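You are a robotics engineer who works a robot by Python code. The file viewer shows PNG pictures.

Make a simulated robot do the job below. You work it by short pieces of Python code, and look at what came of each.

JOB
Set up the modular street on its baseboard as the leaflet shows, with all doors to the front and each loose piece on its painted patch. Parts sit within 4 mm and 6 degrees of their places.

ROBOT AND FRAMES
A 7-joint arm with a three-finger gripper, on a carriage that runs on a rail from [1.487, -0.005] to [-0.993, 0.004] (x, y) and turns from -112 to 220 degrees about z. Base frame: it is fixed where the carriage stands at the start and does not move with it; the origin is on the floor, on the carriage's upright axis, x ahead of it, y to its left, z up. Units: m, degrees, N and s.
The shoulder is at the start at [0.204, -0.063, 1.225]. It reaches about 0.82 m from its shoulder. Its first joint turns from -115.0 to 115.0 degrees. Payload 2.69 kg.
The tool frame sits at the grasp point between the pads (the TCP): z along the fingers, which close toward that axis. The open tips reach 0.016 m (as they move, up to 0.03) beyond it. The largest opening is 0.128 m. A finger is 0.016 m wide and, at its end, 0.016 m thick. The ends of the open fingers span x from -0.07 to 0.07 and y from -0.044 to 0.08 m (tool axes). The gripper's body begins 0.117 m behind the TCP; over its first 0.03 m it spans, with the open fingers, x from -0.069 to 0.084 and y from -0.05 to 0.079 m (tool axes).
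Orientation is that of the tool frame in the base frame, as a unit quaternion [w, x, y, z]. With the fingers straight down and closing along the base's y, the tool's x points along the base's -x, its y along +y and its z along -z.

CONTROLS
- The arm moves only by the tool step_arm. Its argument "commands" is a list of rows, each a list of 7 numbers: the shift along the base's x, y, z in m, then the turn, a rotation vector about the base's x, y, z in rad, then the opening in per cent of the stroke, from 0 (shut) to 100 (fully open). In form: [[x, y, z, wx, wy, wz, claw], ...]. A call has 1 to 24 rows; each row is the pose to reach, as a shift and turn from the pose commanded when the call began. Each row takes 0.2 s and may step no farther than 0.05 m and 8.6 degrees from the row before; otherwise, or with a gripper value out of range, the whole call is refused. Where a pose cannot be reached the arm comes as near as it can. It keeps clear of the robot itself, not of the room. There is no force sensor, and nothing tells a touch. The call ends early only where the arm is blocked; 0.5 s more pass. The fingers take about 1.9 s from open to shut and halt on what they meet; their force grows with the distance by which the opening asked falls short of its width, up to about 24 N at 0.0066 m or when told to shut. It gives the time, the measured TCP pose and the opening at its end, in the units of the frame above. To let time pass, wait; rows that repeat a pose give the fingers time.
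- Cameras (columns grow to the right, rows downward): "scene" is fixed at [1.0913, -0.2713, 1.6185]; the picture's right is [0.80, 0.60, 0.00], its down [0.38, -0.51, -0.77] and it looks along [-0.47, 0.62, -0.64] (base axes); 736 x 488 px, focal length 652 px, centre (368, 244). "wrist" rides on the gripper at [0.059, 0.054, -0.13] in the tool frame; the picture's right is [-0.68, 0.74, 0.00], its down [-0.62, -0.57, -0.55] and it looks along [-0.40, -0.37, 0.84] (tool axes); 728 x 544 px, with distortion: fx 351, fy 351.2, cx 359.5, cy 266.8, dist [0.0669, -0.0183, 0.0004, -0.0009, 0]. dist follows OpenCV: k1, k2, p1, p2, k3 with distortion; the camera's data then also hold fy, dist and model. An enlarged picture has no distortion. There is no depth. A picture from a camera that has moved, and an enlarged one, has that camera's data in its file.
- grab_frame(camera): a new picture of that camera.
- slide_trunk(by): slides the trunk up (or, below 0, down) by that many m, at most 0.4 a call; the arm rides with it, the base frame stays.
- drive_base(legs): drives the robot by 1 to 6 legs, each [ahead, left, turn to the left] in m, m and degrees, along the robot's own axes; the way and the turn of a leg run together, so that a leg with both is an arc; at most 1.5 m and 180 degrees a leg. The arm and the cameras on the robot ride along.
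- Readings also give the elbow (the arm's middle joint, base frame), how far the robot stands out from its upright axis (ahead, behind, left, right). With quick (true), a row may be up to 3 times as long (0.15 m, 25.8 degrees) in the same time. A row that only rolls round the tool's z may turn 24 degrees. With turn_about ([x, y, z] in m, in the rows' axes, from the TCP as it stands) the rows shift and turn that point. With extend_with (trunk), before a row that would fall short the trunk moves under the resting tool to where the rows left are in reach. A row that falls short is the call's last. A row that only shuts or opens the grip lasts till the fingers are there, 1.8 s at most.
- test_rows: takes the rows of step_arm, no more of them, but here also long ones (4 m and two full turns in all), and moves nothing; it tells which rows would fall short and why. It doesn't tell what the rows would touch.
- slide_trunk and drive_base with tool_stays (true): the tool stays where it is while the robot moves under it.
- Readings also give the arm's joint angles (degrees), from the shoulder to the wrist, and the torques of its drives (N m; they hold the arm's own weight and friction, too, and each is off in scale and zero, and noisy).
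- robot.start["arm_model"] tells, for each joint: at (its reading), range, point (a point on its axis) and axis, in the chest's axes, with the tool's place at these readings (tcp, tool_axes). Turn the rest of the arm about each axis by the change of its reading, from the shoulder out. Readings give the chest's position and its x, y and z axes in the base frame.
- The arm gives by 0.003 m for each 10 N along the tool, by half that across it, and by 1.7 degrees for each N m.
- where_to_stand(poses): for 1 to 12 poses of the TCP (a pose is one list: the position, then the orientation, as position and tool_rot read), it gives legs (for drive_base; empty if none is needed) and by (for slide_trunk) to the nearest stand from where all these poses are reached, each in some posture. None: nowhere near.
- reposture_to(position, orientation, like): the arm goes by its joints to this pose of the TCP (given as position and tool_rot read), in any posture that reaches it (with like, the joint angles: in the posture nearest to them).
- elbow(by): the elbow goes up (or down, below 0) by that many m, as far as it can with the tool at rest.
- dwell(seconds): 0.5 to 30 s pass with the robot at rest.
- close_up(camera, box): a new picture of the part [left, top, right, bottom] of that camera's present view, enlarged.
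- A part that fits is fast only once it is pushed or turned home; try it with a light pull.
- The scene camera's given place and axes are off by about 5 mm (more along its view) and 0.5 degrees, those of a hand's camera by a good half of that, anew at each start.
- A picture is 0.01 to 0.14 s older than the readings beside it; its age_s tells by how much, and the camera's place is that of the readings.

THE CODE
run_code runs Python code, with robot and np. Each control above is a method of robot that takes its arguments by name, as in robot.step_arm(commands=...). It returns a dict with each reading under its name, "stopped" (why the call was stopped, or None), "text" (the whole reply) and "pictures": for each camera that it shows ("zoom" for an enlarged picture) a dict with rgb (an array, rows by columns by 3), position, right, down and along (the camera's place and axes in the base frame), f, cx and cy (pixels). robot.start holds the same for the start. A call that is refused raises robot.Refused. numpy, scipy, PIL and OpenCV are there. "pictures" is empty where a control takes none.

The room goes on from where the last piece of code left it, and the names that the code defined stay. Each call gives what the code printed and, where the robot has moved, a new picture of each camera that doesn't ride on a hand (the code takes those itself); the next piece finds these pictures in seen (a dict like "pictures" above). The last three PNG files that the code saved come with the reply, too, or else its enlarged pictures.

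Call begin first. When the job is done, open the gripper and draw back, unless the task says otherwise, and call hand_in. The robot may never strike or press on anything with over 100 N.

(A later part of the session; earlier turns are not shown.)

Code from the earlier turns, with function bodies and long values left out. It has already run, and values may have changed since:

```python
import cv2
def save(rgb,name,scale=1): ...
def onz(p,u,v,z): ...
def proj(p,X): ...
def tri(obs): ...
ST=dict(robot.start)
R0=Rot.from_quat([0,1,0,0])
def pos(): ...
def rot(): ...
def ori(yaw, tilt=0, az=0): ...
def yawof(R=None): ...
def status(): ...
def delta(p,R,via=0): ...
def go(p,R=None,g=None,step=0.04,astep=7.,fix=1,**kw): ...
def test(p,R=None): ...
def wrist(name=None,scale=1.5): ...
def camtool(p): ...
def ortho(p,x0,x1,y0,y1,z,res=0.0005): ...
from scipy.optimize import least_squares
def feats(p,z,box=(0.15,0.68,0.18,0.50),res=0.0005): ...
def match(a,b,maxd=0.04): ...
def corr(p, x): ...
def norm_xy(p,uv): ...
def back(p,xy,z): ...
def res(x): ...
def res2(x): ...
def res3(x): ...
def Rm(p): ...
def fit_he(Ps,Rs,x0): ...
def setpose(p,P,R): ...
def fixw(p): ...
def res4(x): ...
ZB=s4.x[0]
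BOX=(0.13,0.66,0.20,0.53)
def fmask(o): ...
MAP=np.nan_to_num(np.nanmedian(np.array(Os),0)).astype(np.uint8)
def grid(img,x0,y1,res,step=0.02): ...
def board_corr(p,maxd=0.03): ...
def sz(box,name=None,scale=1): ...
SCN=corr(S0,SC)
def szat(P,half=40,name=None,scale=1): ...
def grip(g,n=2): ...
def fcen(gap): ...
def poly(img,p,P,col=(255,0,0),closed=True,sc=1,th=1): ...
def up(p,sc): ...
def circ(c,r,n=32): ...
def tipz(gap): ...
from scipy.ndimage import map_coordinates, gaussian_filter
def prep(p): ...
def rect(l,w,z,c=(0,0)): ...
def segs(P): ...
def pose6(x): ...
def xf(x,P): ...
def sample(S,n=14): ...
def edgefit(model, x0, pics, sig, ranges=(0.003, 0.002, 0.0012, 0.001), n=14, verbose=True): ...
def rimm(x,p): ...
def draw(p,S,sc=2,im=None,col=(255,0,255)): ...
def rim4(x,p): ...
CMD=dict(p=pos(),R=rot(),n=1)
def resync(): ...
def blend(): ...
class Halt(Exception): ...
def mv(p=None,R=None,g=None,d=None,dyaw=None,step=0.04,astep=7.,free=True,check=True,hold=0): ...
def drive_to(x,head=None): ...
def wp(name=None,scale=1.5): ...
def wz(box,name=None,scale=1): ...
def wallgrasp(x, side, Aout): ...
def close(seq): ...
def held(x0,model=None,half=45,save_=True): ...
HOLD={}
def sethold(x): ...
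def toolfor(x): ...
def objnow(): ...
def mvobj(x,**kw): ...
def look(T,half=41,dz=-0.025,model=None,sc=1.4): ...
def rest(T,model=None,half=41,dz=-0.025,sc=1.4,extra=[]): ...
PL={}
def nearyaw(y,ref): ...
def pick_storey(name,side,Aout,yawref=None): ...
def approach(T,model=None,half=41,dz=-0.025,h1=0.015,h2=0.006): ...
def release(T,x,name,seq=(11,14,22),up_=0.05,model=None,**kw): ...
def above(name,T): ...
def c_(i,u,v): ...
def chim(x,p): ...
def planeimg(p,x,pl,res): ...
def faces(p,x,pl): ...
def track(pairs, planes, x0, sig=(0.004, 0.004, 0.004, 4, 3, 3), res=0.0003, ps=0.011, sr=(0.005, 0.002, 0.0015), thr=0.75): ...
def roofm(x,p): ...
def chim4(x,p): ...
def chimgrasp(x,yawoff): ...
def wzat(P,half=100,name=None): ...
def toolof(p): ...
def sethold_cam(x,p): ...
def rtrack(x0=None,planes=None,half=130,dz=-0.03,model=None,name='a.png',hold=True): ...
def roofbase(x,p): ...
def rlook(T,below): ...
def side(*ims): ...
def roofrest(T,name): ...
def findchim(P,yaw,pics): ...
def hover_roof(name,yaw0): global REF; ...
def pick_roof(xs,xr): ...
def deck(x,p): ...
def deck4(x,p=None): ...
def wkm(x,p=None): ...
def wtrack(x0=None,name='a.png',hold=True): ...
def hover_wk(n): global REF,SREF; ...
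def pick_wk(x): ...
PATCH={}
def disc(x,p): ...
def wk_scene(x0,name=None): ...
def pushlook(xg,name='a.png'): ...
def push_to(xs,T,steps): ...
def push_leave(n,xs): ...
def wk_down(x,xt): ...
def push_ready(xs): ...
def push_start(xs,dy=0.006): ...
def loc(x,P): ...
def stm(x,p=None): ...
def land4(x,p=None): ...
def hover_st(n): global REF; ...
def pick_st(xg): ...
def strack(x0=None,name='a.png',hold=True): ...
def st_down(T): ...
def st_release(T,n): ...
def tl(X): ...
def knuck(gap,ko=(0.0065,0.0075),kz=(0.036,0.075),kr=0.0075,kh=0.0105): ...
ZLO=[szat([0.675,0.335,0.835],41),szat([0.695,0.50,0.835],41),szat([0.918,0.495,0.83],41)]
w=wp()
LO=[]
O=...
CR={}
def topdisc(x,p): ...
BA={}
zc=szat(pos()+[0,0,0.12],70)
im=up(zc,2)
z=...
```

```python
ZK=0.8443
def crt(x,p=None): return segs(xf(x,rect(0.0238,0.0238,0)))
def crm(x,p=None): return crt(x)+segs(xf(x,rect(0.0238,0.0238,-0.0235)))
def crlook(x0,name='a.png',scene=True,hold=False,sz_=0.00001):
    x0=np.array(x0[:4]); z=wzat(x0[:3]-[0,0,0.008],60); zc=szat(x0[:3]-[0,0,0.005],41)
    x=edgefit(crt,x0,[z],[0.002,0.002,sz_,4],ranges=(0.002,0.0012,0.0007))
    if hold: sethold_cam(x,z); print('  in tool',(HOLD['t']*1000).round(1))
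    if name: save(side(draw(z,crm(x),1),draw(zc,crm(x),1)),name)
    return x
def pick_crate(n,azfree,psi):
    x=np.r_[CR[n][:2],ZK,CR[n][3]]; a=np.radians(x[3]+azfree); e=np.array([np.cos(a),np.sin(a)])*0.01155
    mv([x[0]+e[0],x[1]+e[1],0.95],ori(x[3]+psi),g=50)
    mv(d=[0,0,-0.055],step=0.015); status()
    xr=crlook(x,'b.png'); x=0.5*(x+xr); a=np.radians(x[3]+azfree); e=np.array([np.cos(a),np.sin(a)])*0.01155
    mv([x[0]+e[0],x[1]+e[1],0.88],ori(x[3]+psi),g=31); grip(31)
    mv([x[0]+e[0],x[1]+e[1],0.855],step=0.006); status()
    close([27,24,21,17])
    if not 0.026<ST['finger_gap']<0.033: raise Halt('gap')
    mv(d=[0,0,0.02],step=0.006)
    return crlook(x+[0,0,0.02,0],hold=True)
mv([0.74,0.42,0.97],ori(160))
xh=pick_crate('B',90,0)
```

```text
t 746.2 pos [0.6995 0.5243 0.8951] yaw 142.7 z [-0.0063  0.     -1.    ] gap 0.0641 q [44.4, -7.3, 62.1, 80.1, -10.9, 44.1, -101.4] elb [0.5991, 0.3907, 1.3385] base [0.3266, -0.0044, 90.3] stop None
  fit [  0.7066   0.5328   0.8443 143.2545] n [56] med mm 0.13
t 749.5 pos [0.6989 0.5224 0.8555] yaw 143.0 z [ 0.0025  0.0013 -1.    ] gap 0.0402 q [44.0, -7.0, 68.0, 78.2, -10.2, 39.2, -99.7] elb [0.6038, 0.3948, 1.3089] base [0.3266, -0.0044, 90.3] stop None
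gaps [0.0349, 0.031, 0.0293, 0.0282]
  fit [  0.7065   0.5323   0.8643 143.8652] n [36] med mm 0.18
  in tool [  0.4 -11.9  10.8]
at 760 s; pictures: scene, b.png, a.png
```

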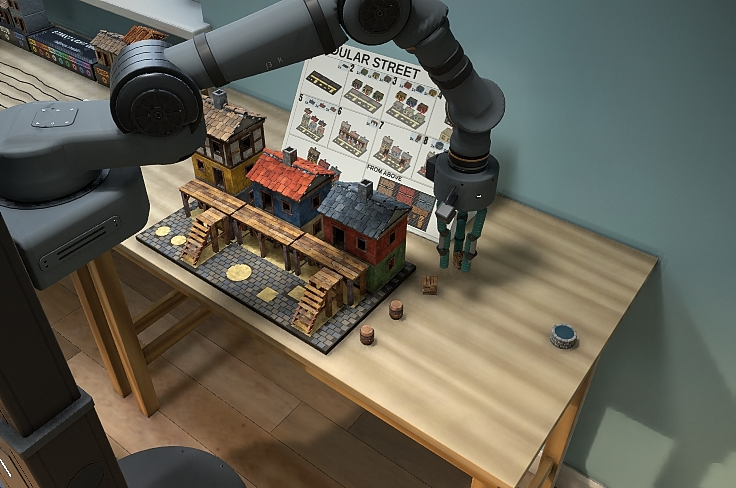

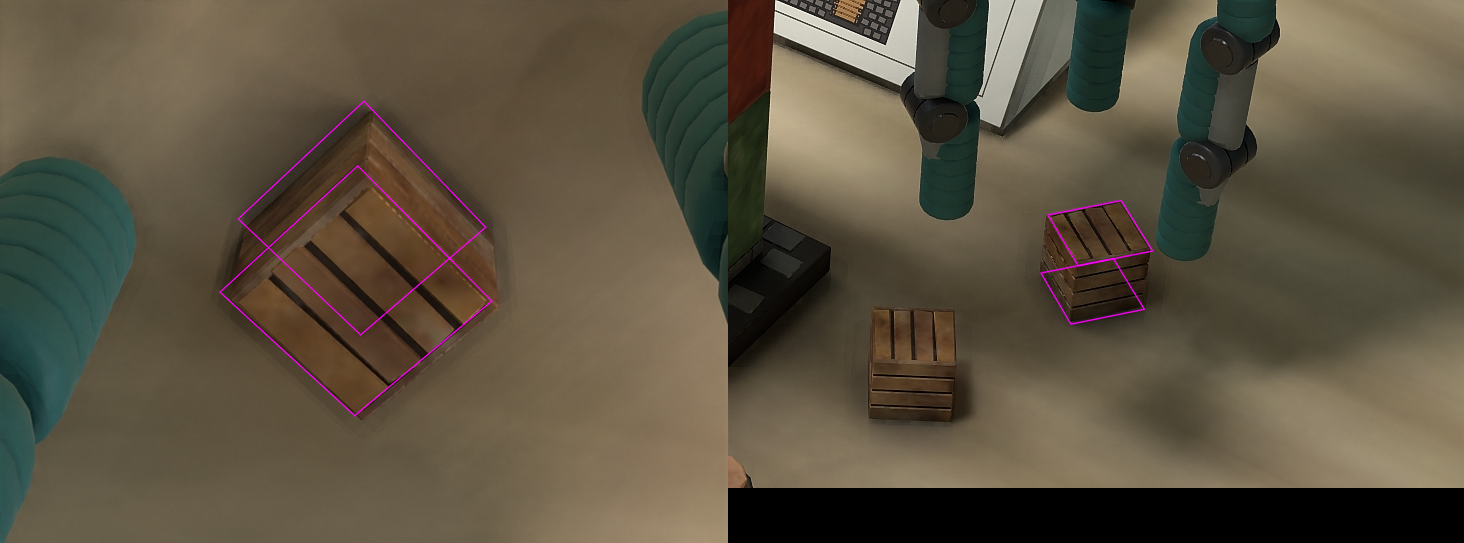

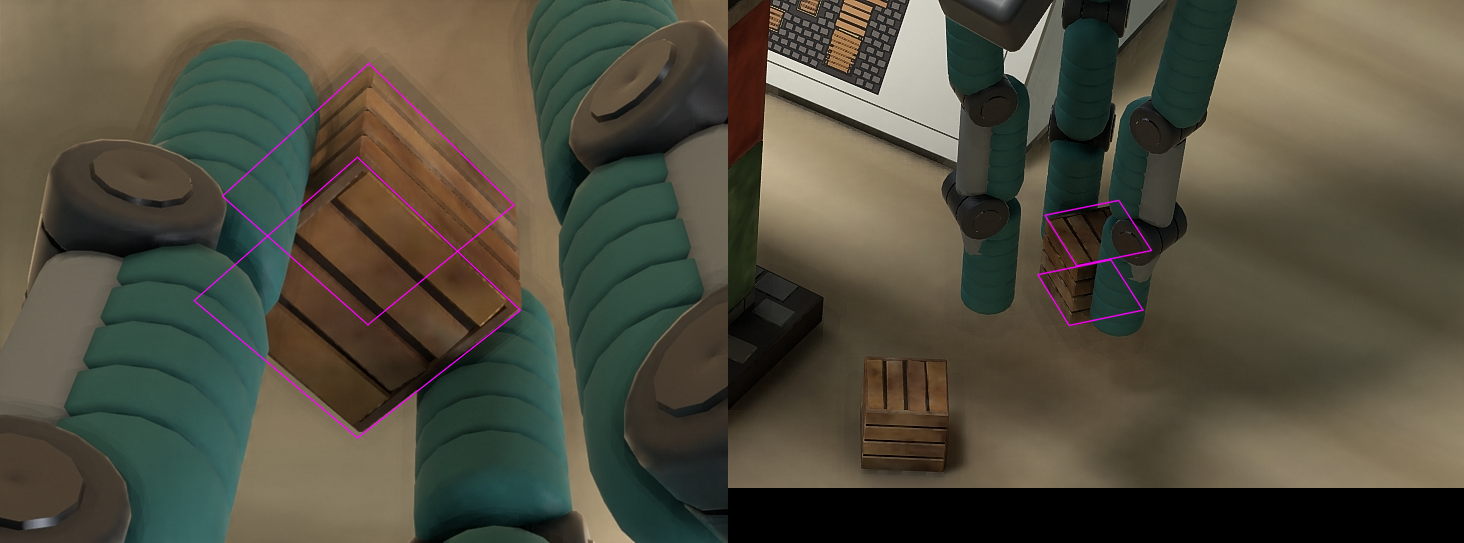

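```python
HOLD['t']=np.array([0.0001,-0.0116,0.0108]); HOLD['R']=R0.inv()
print(np.array(objnow()))
mv(d=[0.02,-0.01,0.06],step=0.015)
mvobj([0.74,0.45,0.955,160],step=0.02)
mvobj([0.72,0.29,0.96,179.8],step=0.02); status()
drive_to(0.15)
TC2=np.array([0.5177,0.3102,ZK+0.011,179.78])
mvobj([TC2[0]-0.010,TC2[1]-0.006,0.94,TC2[3]],step=0.02)
mvobj([TC2[0]-0.010,TC2[1]-0.006,TC2[2]+0.004,TC2[3]],step=0.012)
mvobj([TC2[0]-0.005,TC2[1],TC2[2]+0.003,TC2[3]],step=0.003); status()
def patchm(n): P=PATCH[n]; return segs(xf([P[0],P[1],ZB,-0.22],rect(P[2],P[3],0)))
x=np.array(objnow()); z=wzat(x[:3]+[0.01,0,0.01],110); zc=szat(x[:3]+[0.01,0,0.01],41)
save(side(draw(z,patchm('c2'),1,im=draw(z,crm(x),1),col=(0,255,0)),draw(zc,crm(x),1)),'a.png',1.2)
```

```text
[  0.7063   0.5325   0.8643 143.0067   0.0353  -0.0708]
t 769.3 pos [0.7195 0.2783 0.9701] yaw 179.8 z [ 0.     0.002 -1.   ] gap 0.0282 q [68.2, -10.8, 32.2, 128.4, -5.4, 22.4, -152.9] elb [0.6263, 0.2199, 1.4603] base [0.3265, -0.0044, 90.3] stop None
t 776.5 pos [0.5432 0.2783 0.9701] yaw 179.8 z [-0.002  0.002 -1.   ] gap 0.0282 q [68.1, -10.7, 32.3, 128.1, -5.4, 22.7, -152.9] elb [0.4515, 0.2141, 1.4578] base [0.1522, -0.0006, 90.2] stop None
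t 782.2 pos [0.511  0.2993 0.8692] yaw 179.8 z [-0.002  0.    -1.   ] gap 0.0282 q [63.7, -10.8, 52.1, 128.9, -3.2, -1.1, -138.6] elb [0.4882, 0.2797, 1.382] base [0.1521, -0.0005, 90.2] stop None
at 784 s; pictures: scene, a.png
```

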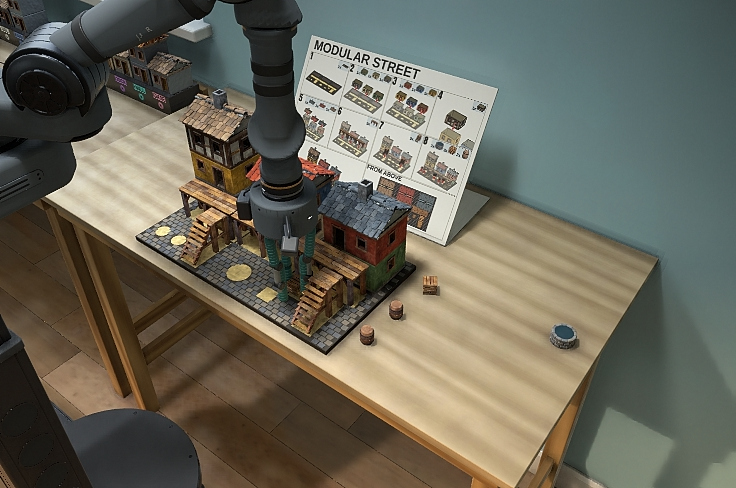

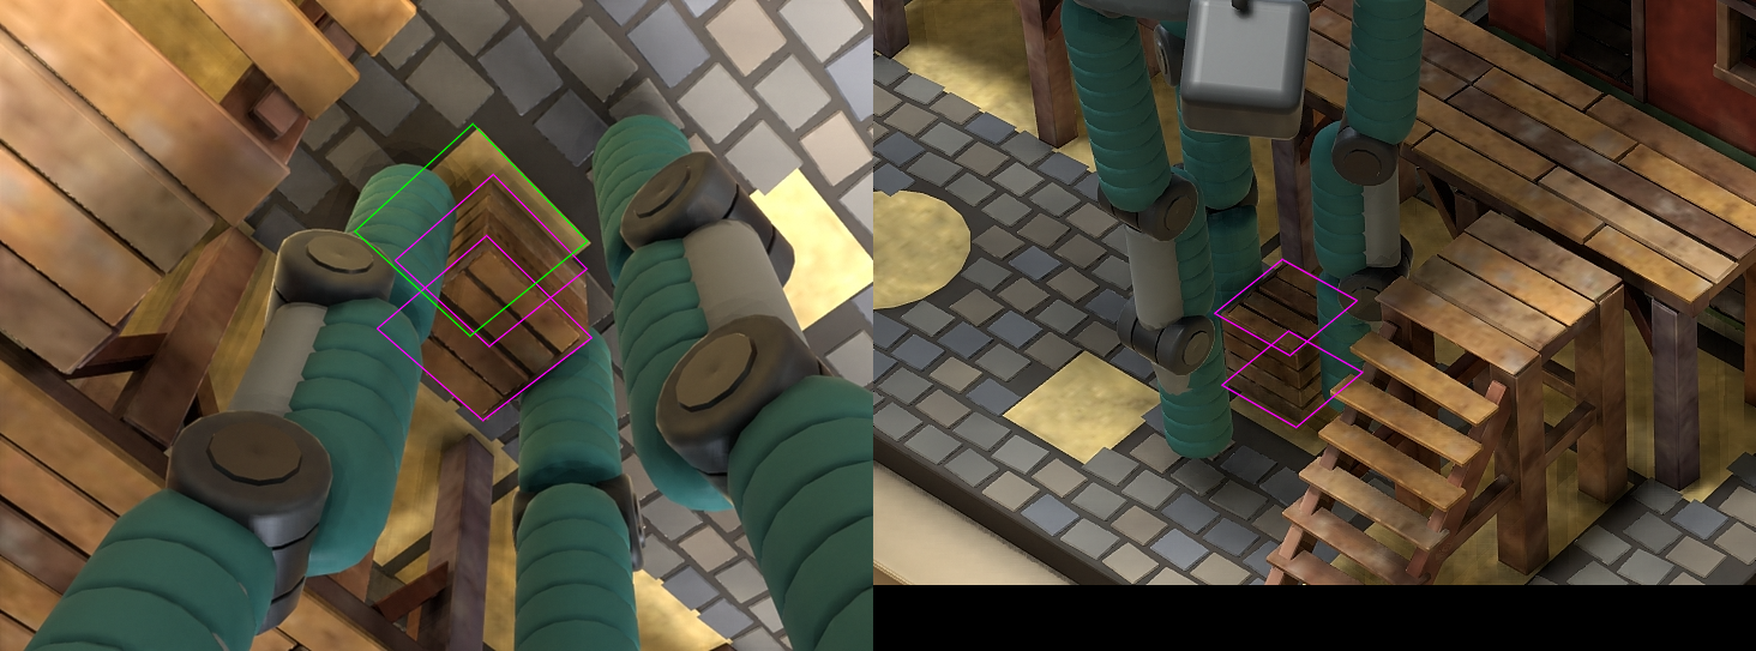

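```python
MAPSM=np.stack([gaussian_filter(np.sqrt(MAP[...,c].astype(np.float32)+4),0.7) for c in range(3)],-1)
def onboard(p,verbose=True):
    # refine a wrist picture's pose against the cobble map
    q=p
    for m in(8,4):
        o=ortho(q,*BOX,ZB,0.0004); bad=fmask(o); B=np.stack([gaussian_filter(np.sqrt(o[...,c].astype(np.float32)+4),1.0) for c in range(3)],-1)
        PP=[];QQ=[];h=22
        for i in range(385,720-h,h):
            for j in range(105+h,1262-h,h):
                if bad[i-h:i+h,j-h:j+h].any(): continue
                t=MAPSM[i-h:i+h,j-h:j+h]
                if t.mean(2).std()<0.6: continue
                c=cv2.matchTemplate(B[i-h-m:i+h+m,j-h-m:j+h+m],t,cv2.TM_CCOEFF_NORMED); _,mx,_,(u,v)=cv2.minMaxLoc(c)
                if mx<0.8 or u in(0,2*m) or v in(0,2*m): continue
                du=0.5*(c[v,u-1]-c[v,u+1])/(c[v,u-1]-2*mx+c[v,u+1]-1e-9); dv=0.5*(c[v-1,u]-c[v+1,u])/(c[v-1,u]-2*mx+c[v+1,u]-1e-9)
                PP.append([BOX[0]+j*0.0004,BOX[3]-i*0.0004,ZB]); QQ.append([BOX[0]+(j+u+du-m)*0.0004,BOX[3]-(i+v+dv-m)*0.0004,ZB])
        if len(PP)<6: print('  board: too few',len(PP)); return p,np.zeros(6)
        PP=np.array(PP); uv=proj(q,np.array(QQ)); k=p['f']/((PP-p['position'])@p['along'])
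        f=lambda x:np.r_[((proj(corr(p,x),PP)-uv)/k[:,None]/0.0003).ravel(),x[:3]/0.0008,x[3:]/0.002]
        x=least_squares(f,np.zeros(6),loss='soft_l1',x_scale=0.001).x; q=corr(p,x)
    if verbose: print('  board n',len(PP),'shift mm',((q['position']-p['position'])*1000).round(1),'turn',np.degrees(x[3:]).round(2))
    return q,x
def syncboard():
    q,x=onboard(wp()); P,R=toolof(q); print('  cmd-board mm',((CMD['p']-P)*1000).round(1),np.degrees((CMD['R']*R.inv()).as_rotvec()).round(2))
    CMD.update(p=P,R=R,n=6)
syncboard()
mvobj([TC2[0]-0.0012,TC2[1],TC2[2]+0.002,TC2[3]],step=0.0015,free=False)
syncboard(); print(np.array(objnow()))
x=np.array(objnow()); z=wzat(x[:3]+[0.01,0,0.01],110); zc=szat(x[:3]+[0.01,0,0.01],41)
save(side(draw(z,patchm('c2'),1,im=draw(z,crm(x),1),col=(0,255,0)),draw(zc,crm(x),1)),'a.png',1.2)
```

```text
board n 79 shift mm [0.5 0.6 0.1] turn [ 0.02 -0.02  0.08]
  cmd-board mm [-0.1 -1.1 -0.5] [-0.01 -0.05  0.01]
  board n 75 shift mm [ 0.1 -0.   0.3] turn [0.06 0.04 0.07]
  cmd-board mm [-0.4  0.8  0.4] [-0.04 -0.04  0.03]
[  0.5169   0.3094   0.8569 179.7543   0.044    0.0359]
at 793 s; pictures: scene, a.png
```

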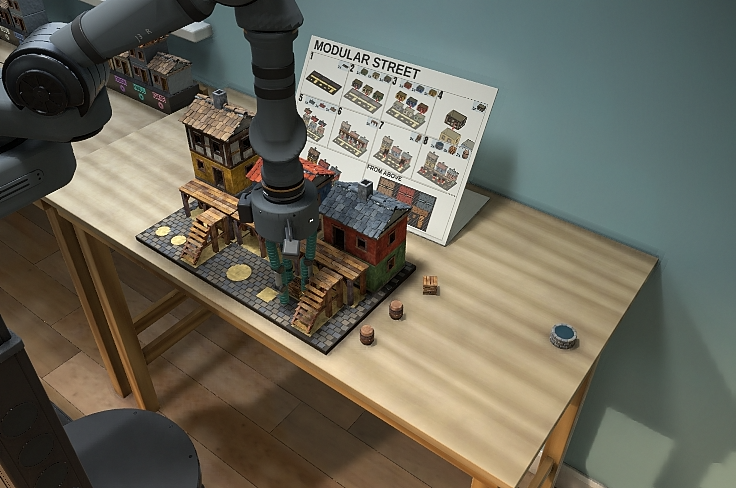

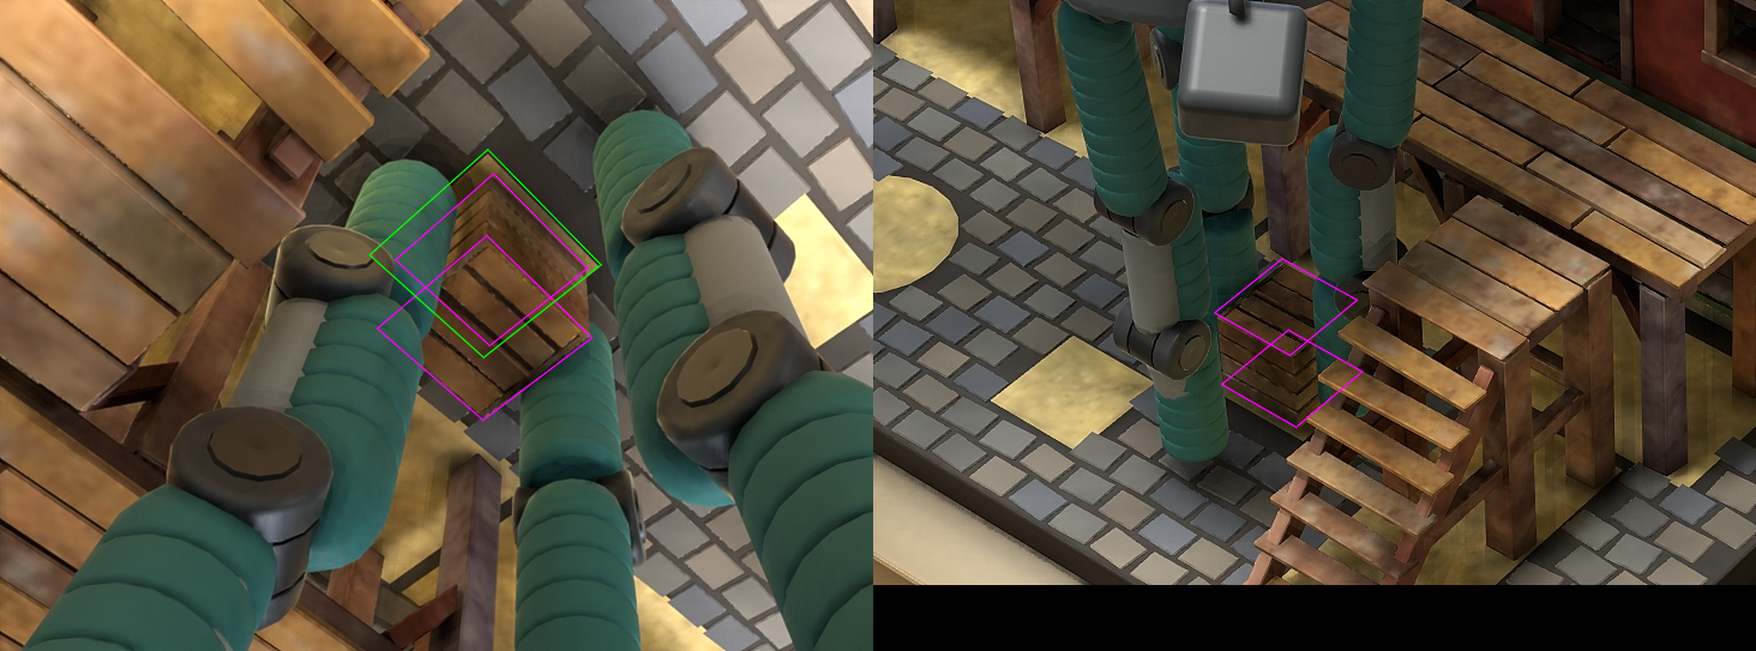

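```python
mv(d=[-0.0002,0.0005,-0.0018],step=0.001,free=False)
close([26.5])
mv(d=[-0.0004,0,0.024],step=0.004,free=False)
mv(d=[-0.012,-0.008,0.008],step=0.006,free=False)
mv(d=[0,0,0.035],step=0.012); grip(55)
def crate_check(n,T):
    w,xx=onboard(wp()); z=corr(wzat(T[:3]-[0,0,0.008],70),xx); zc=szat(T[:3]-[0,0,0.005],41)
    x=edgefit(crt,T,[z,zc],[0.002,0.002,0.0003,4],ranges=(0.002,0.0012,0.0007)); PL[n]=x
    print('  err mm',((x[:3]-T[:3])*1000).round(1),'yaw %.1f'%(x[3]-T[3]))
    save(side(draw(z,patchm(n),1,im=draw(z,crm(x),1),col=(0,255,0)),draw(zc,crm(x),1)),'a.png')
crate_check('c2',TC2)
```

```text
gaps [0.0334]
  board n 140 shift mm [-1.2 -0.2 -0.4] turn [-0.1   0.03 -0.01]
  fit [  0.5178   0.3097   0.8553 180.9049] n [55, 44] med mm 0.10
  err mm [ 0.1 -0.5  0. ] yaw 1.1
at 802 s; pictures: scene, a.png
```

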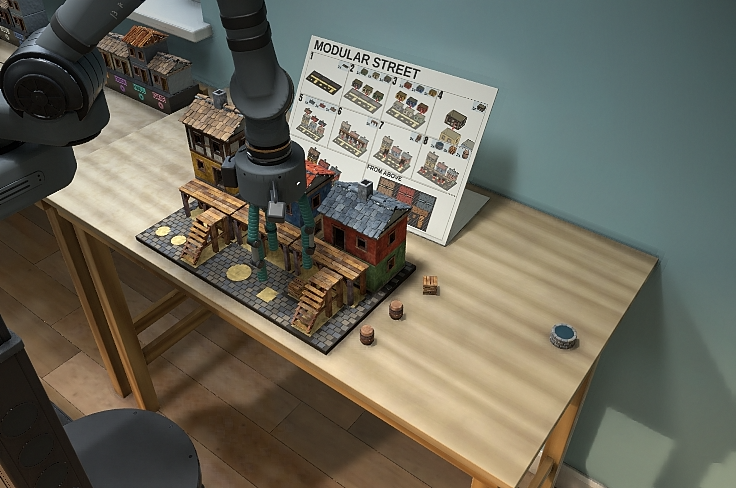

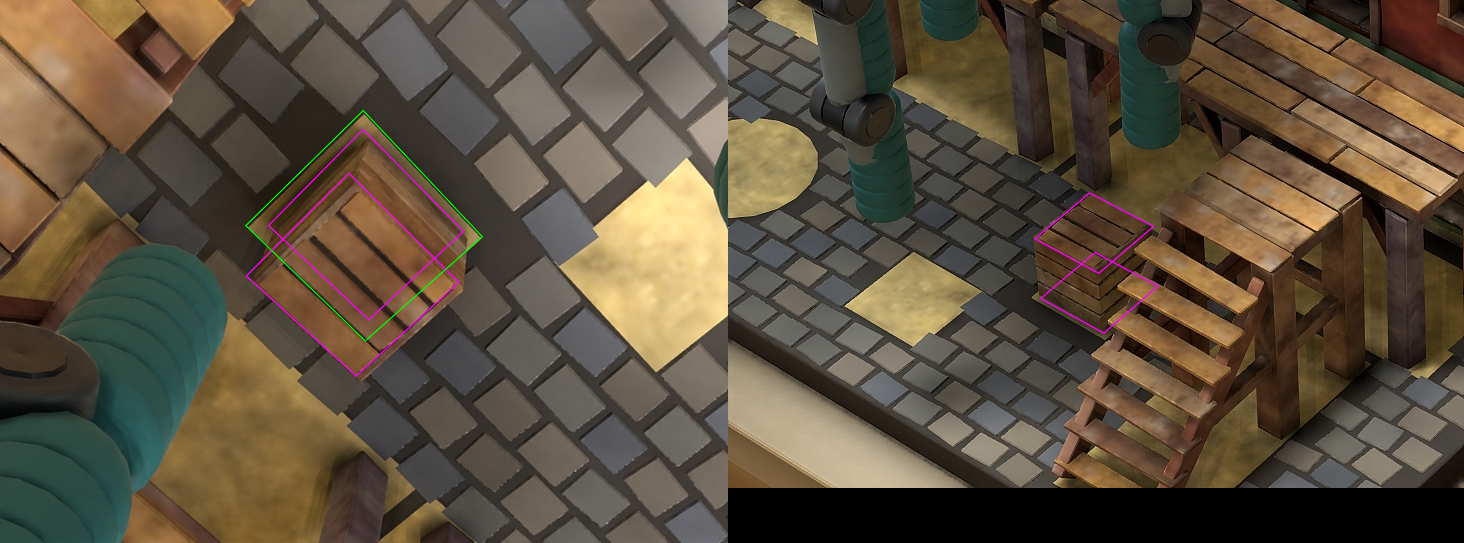

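```python
mv([0.51,0.28,0.98],g=50)
drive_to(0.34)
mv([0.74,0.36,0.98],ori(80)); mv([0.74,0.42,0.98],ori(-20))
xh=pick_crate('A',180,-150)
```

```text
t 804.6 pos [0.6981 0.2797 0.9806] yaw 179.9 z [ 0.     0.002 -1.   ] gap 0.0635 q [67.7, -14.1, 27.1, 135.4, -4.8, 20.1, -148.6] elb [0.6162, 0.216, 1.4711] base [0.3397, -0.0013, 90.2] stop None
t 814.0 pos [0.693  0.4525 0.8942] yaw -26.3 z [-0.0029 -0.0034 -1.    ] gap 0.0635 q [24.0, 25.6, 54.3, 100.7, -7.4, 29.1, 59.5] elb [0.5941, 0.3691, 1.3712] base [0.3402, -0.0013, 90.2] stop None
  fit [  0.6874   0.4617   0.8443 123.3189] n [42] med mm 0.16
t 816.7 pos [0.6929 0.4526 0.8559] yaw -26.3 z [-0.0029 -0.0034 -1.    ] gap 0.0398 q [23.8, 25.9, 61.0, 98.2, -6.2, 24.4, 60.6] elb [0.606, 0.3785, 1.3427] base [0.3402, -0.0013, 90.2] stop None
gaps [0.0342, 0.0305, 0.0298, 0.0296]
  fit [  0.6854   0.4618   0.8643 123.8852] n [41] med mm 0.23
  in tool [10.1  6.  11.1]
at 820 s; pictures: scene, b.png, a.png
```

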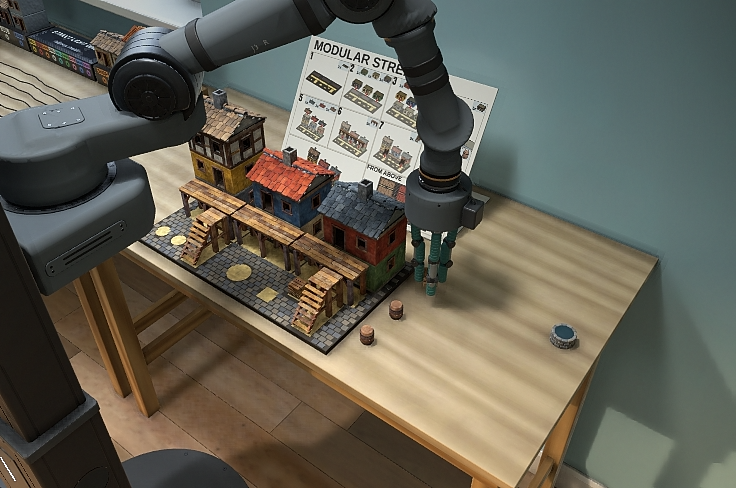

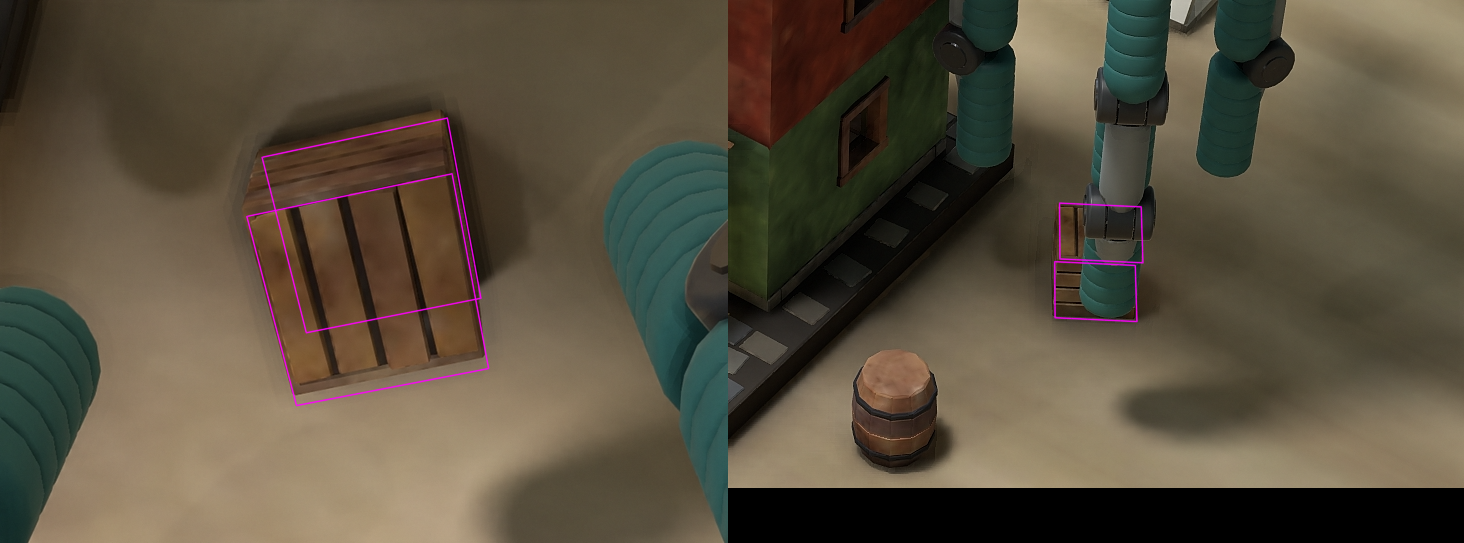

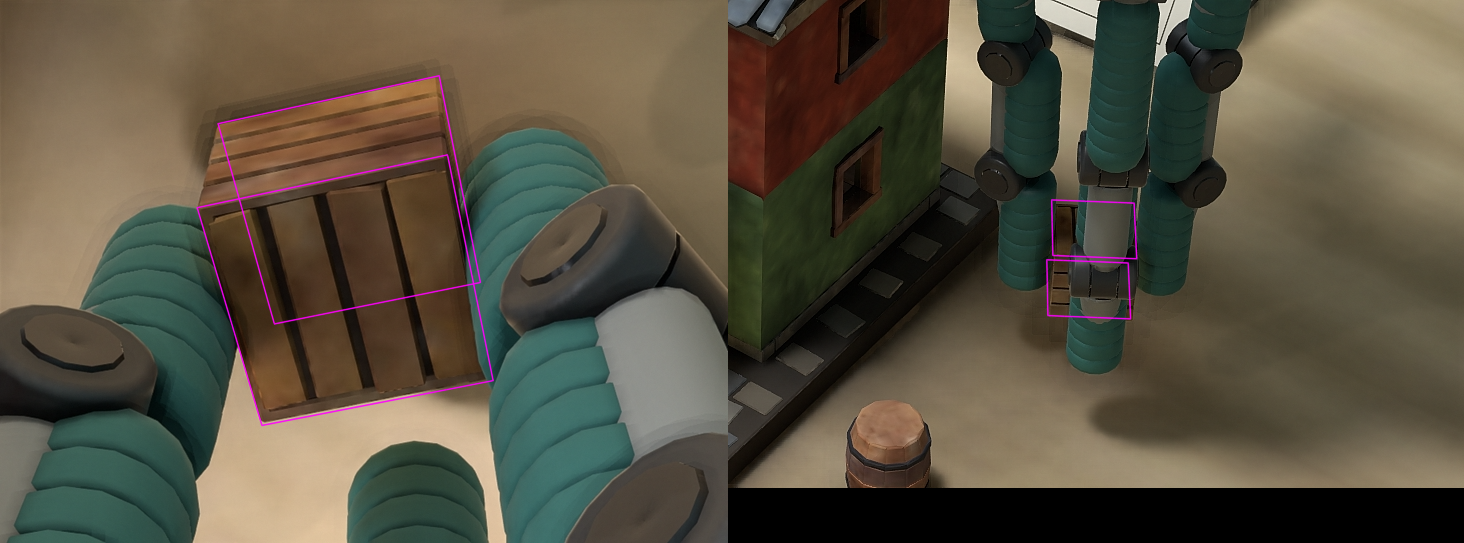

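```python
mv(d=[0.025,-0.005,0.06],step=0.015)
mvobj([0.73,0.40,0.96,140],step=0.02)
mvobj([0.71,0.275,0.96,179.8],step=0.02); status()
drive_to(0.12)
TC1=np.array([0.4775,0.2752,ZK+0.011,179.78])
mvobj([TC1[0],TC1[1],0.93,TC1[3]],step=0.02)
mvobj([TC1[0],TC1[1],TC1[2]+0.006,TC1[3]],step=0.012); status()
syncboard()
mvobj([TC1[0],TC1[1],TC1[2]+0.002,TC1[3]],step=0.002,free=False)
syncboard(); print(np.array(objnow()))
mvobj([TC1[0],TC1[1],TC1[2]-0.0001,TC1[3]],step=0.001,free=False)
close([26,31])
mv(d=[0,0,0.03],step=0.006,free=False); mv(d=[0,0,0.04],step=0.012); grip(55)
crate_check('c1',TC1)
```

```text
t 824.8 pos [0.7227 0.2754 0.9694] yaw 29.7 z [ 0.0005 -0.0019 -1.    ] gap 0.0296 q [43.6, 26.5, 31.9, 128.3, -5.8, 23.0, -15.3] elb [0.6152, 0.2382, 1.4588] base [0.3402, -0.0013, 90.2] stop None
t 827.0 pos [0.503  0.2766 0.9708] yaw 30.0 z [-0.0054  0.0048 -1.    ] gap 0.0296 q [44.0, 26.3, 31.8, 128.4, -4.4, 23.0, -17.1] elb [0.3989, 0.2356, 1.4576] base [0.1218, -0.0025, 90.2] stop None
t 829.6 pos [0.4874 0.2744 0.8721] yaw 29.4 z [ 0.0072  0.004  -1.    ] gap 0.0296 q [40.1, 30.9, 51.1, 128.3, 3.1, 0.2, -13.3] elb [0.4511, 0.2625, 1.3831] base [0.1217, -0.0025, 90.2] stop None
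  board n 64 shift mm [0.2 0.  0.6] turn [ 0.01 -0.01 -0.01]
  cmd-board mm [ 0.7 -0.4 -0.4] [0.04 0.33 0.24]
  board n 59 shift mm [0.3 0.7 0.6] turn [0.01 0.   0.05]
  cmd-board mm [ 0.7  0.1 -0.2] [-0.05 -0.29 -0.15]
[  0.4768   0.2751   0.8575 179.9292   0.0465   0.2896]
gaps [0.0334, 0.0395]
  board n 88 shift mm [ 0.5 -0.2  0.4] turn [ 0.02 -0.01  0.04]
  fit [  0.4769   0.2746   0.8554 179.7588] n [56, 54] med mm 0.09
  err mm [-0.6 -0.6  0.1] yaw -0.0
at 837 s; pictures: scene, a.png
```

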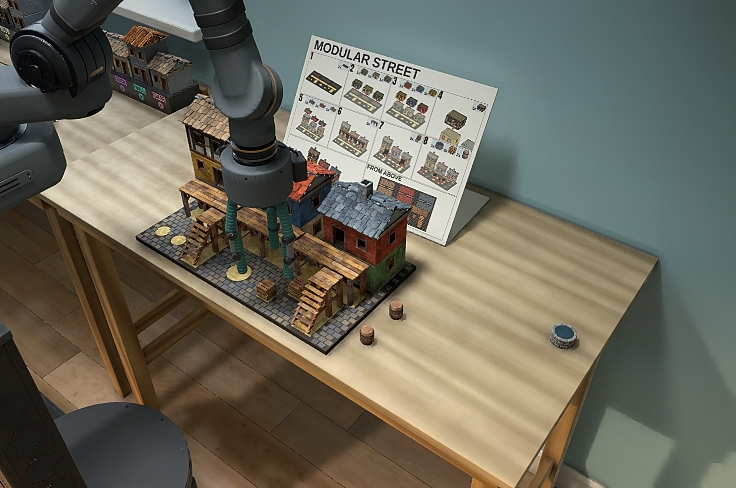

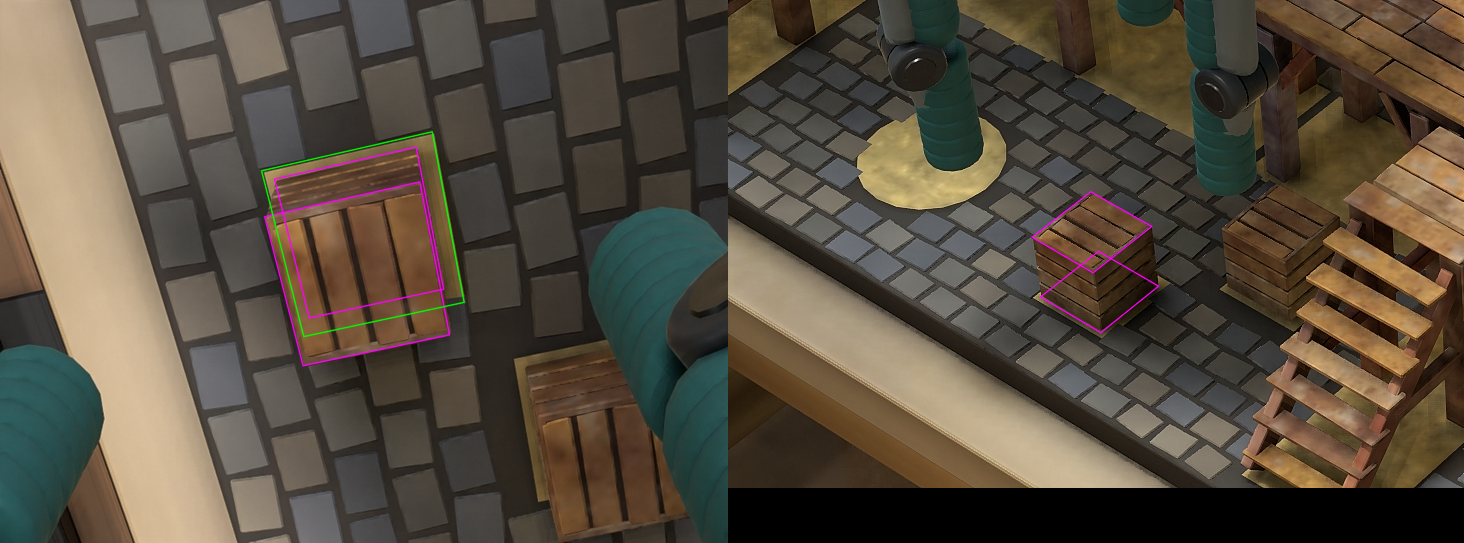

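```python
mv([0.49,0.275,0.98],ori(60),g=60)
drive_to(0.55)
mv([0.9185,0.4948,0.95],ori(60),g=70); mv(d=[0,0,-0.05]); status()
z=wzat([0.9185,0.4948,0.835],75); zc=szat([0.9185,0.4948,0.83],41)
def wellm(x,p=None): return segs(circ(x[:3],x[3],12))
xw=edgefit(wellm,[0.9185,0.4948,0.84,0.0145],[z,zc],[0.003,0.003,0.003,0.001],ranges=(0.003,0.002,0.001),n=3)
def cyl(c,r,h): return segs(circ(c,r,24))+segs(circ(np.array(c)-[0,0,h],r,24))
S=wellm(xw)+cyl([xw[0],xw[1],0.840],0.0195,0.019)
save(side(draw(z,S,1),draw(zc,S,1)),'a.png')
```

```text
t 840.6 pos [0.9187 0.2743 0.9803] yaw 60.2 z [ 0.  0. -1.] gap 0.0763 q [44.3, 24.7, 27.0, 130.8, -6.4, 25.6, -45.3] elb [0.8064, 0.2296, 1.4632] base [0.5453, -0.0018, 90.6] stop None
t 843.3 pos [0.9206 0.4933 0.9   ] yaw 60.2 z [ 0.  0. -1.] gap 0.0895 q [31.8, 12.5, 56.3, 89.5, -10.3, 39.7, -24.2] elb [0.8072, 0.3817, 1.3525] base [0.5522, -0.0012, 90.5] stop None
  fit [0.9197 0.4933 0.8393 0.0154] n [36, 24] med mm 0.19
at 843 s; pictures: scene, a.png
```

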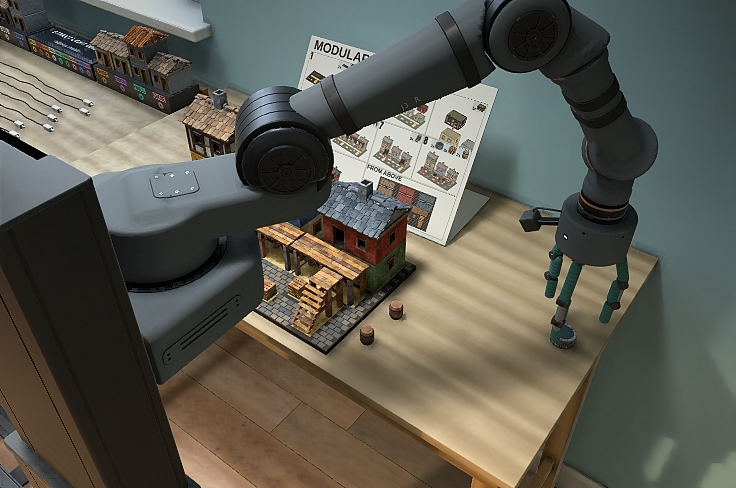

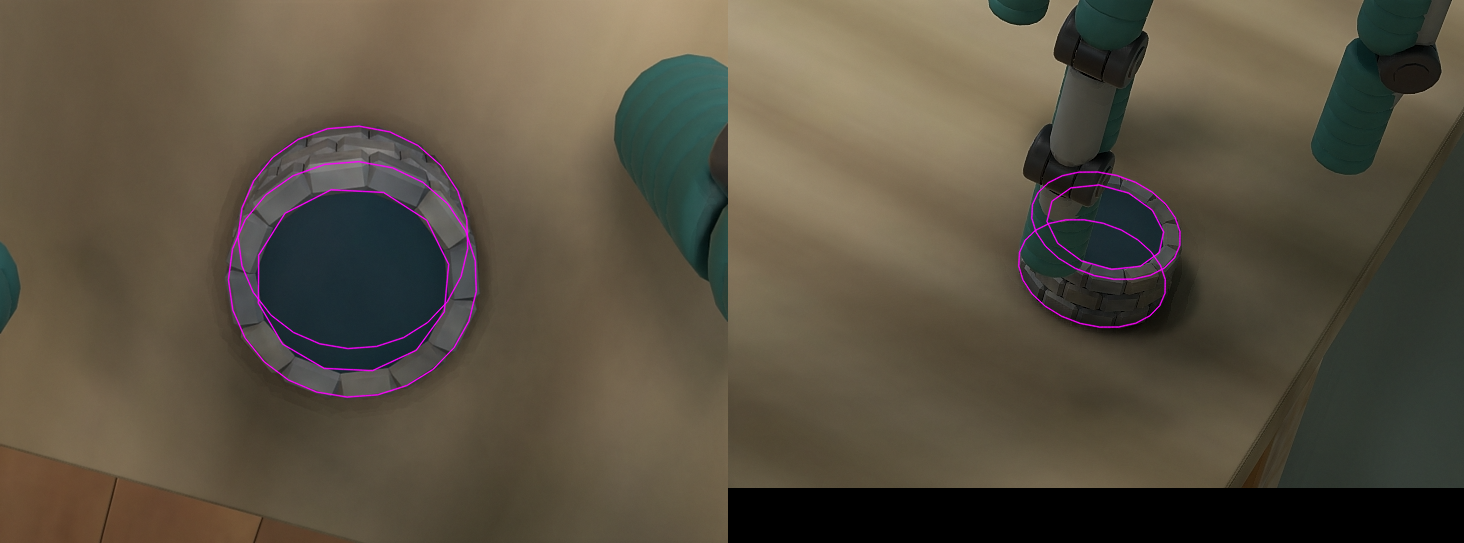

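```python
mv([xw[0],xw[1],0.88],g=40); grip(40)
mv([xw[0],xw[1],0.855],step=0.006); status(); zgrip=CMD['p'][2]
close([34,31,28,24])
mv(d=[0,0,0.02],step=0.006); status()
z=wzat([xw[0],xw[1],0.855],75); zc=szat([xw[0],xw[1],0.85],41)
xh=edgefit(wellm,[xw[0],xw[1],0.8593,0.0154],[z],[0.003,0.003,0.00001,0.0003],ranges=(0.002,0.001),n=3)
sethold_cam([xh[0],xh[1],xh[2],0],z); print(HOLD['t']*1000)
S=wellm(xh)+cyl([xh[0],xh[1],0.860],0.0195,0.019)
save(side(draw(z,S,1),draw(zc,S,1)),'a.png')
```

```text
t 846.3 pos [0.9194 0.4947 0.8551] yaw 60.2 z [ 0.  0. -1.] gap 0.0515 q [31.5, 12.9, 63.3, 87.2, -8.7, 34.1, -22.8] elb [0.8158, 0.389, 1.3178] base [0.5522, -0.0012, 90.5] stop None
gaps [0.0435, 0.0394, 0.0362, 0.0362]
t 850.2 pos [0.9168 0.4927 0.875 ] yaw 60.2 z [ 0.0027 -0.0007 -1.    ] gap 0.0362 q [31.4, 12.9, 59.9, 88.9, -9.3, 36.0, -23.1] elb [0.8121, 0.3833, 1.3362] base [0.5522, -0.0012, 90.5] stop None
  fit [0.9173 0.4932 0.8593 0.0154] n [30] med mm 0.13
[-0.3286 -0.4111 15.9832]
at 850 s; pictures: scene, a.png
```

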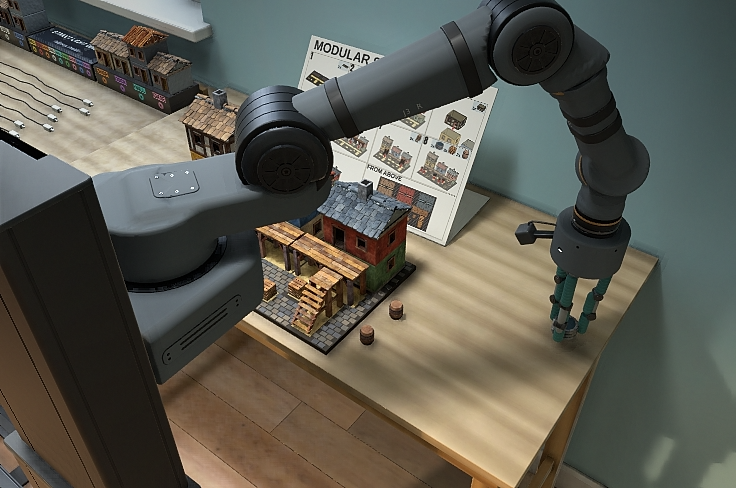

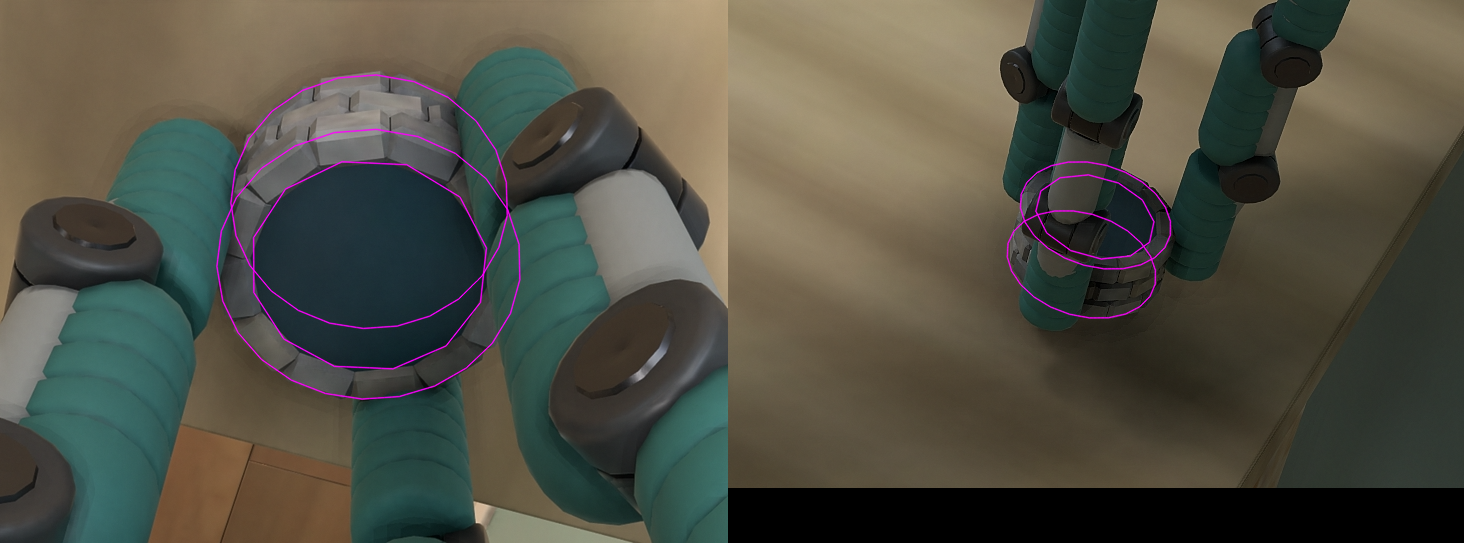

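```python
def round_place(n,ztcp,opens,ztop,model,r0,R=None):
    P=PATCH[n]; off=CMD['R'].apply(HOLD['t'])[:2]; T=np.array([P[0]-off[0],P[1]-off[1]])
    mv([T[0],T[1],0.94],step=0.02)
    mv([T[0],T[1],ztcp+0.006],step=0.012); status()
    syncboard(); mv([T[0],T[1],ztcp+0.002],step=0.002,free=False)
    syncboard(); print('  tcp err',((CMD['p'][:2]-T)*1000).round(1))
    mv([T[0],T[1],ztcp-0.0002],step=0.001,free=False)
    close(opens)
    mv(d=[0,0,0.035],step=0.006,free=False); mv(d=[0,0,0.035],step=0.012); grip(55)
    round_check(n,ztop,model,r0)
def round_check(n,ztop,model,r0):
    P=PATCH[n]
    w,xx=onboard(wp()); z=corr(wzat([P[0],P[1],ztop-0.008],75),xx); zc=szat([P[0],P[1],ztop],41)
    x=edgefit(model,[P[0],P[1],ztop,r0],[z,zc],[0.002,0.002,0.0005,0.0003],ranges=(0.0015,0.001),n=3); PL[n]=x
    print('  err mm',((x[:2]-P[:2])*1000).round(1))
    ims=[draw(p,segs(circ([P[0],P[1],ZB],P[2],24)),1,im=draw(p,model(x,p),1),col=(0,255,0)) for p in(z,zc)]
    save(side(*ims),'a.png')
mv(d=[0,0,0.09],step=0.015)
mv([0.92,0.275,0.97],step=0.025)
drive_to(0.03)
round_place('well',0.866,[32,38],0.8503,wellm,0.0154)
```

```text
t 857.0 pos [0.3907 0.2776 0.9684] yaw 60.2 z [ 0.0037 -0.0025 -1.    ] gap 0.0362 q [43.3, 26.0, 29.3, 130.8, -5.8, 22.9, -44.7] elb [0.2835, 0.2381, 1.4548] base [0.0174, -0.0019, 90.6] stop None
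t 859.5 pos [0.3975 0.2856 0.872 ] yaw 60.1 z [ 0.0017  0.001  -1.    ] gap 0.0362 q [41.4, 27.7, 49.5, 126.1, -1.1, 4.9, -40.1] elb [0.3504, 0.2664, 1.3823] base [0.0224, 0.0011, 90.4] stop None
  board n 59 shift mm [ 0.7  0.4 -0.2] turn [-0.02 -0.02  0.05]
  cmd-board mm [-0.7 -0.5 -0.3] [-0.07 -0.04 -0.03]
  board n 56 shift mm [-0.3  0.7 -0.5] turn [ 0.   -0.03  0.03]
  cmd-board mm [0.3 0.2 0. ] [ 0.   -0.06  0.  ]
  tcp err [-0.3 -0.2]
gaps [0.0411, 0.0486]
  board n 121 shift mm [ 0.1  0.3 -0.3] turn [ 0.06  0.08 -0.05]
  fit [0.3968 0.2855 0.8512 0.0154] n [36, 29] med mm 0.21
  err mm [-0.9 -0.1]
at 867 s; pictures: scene, a.png
```

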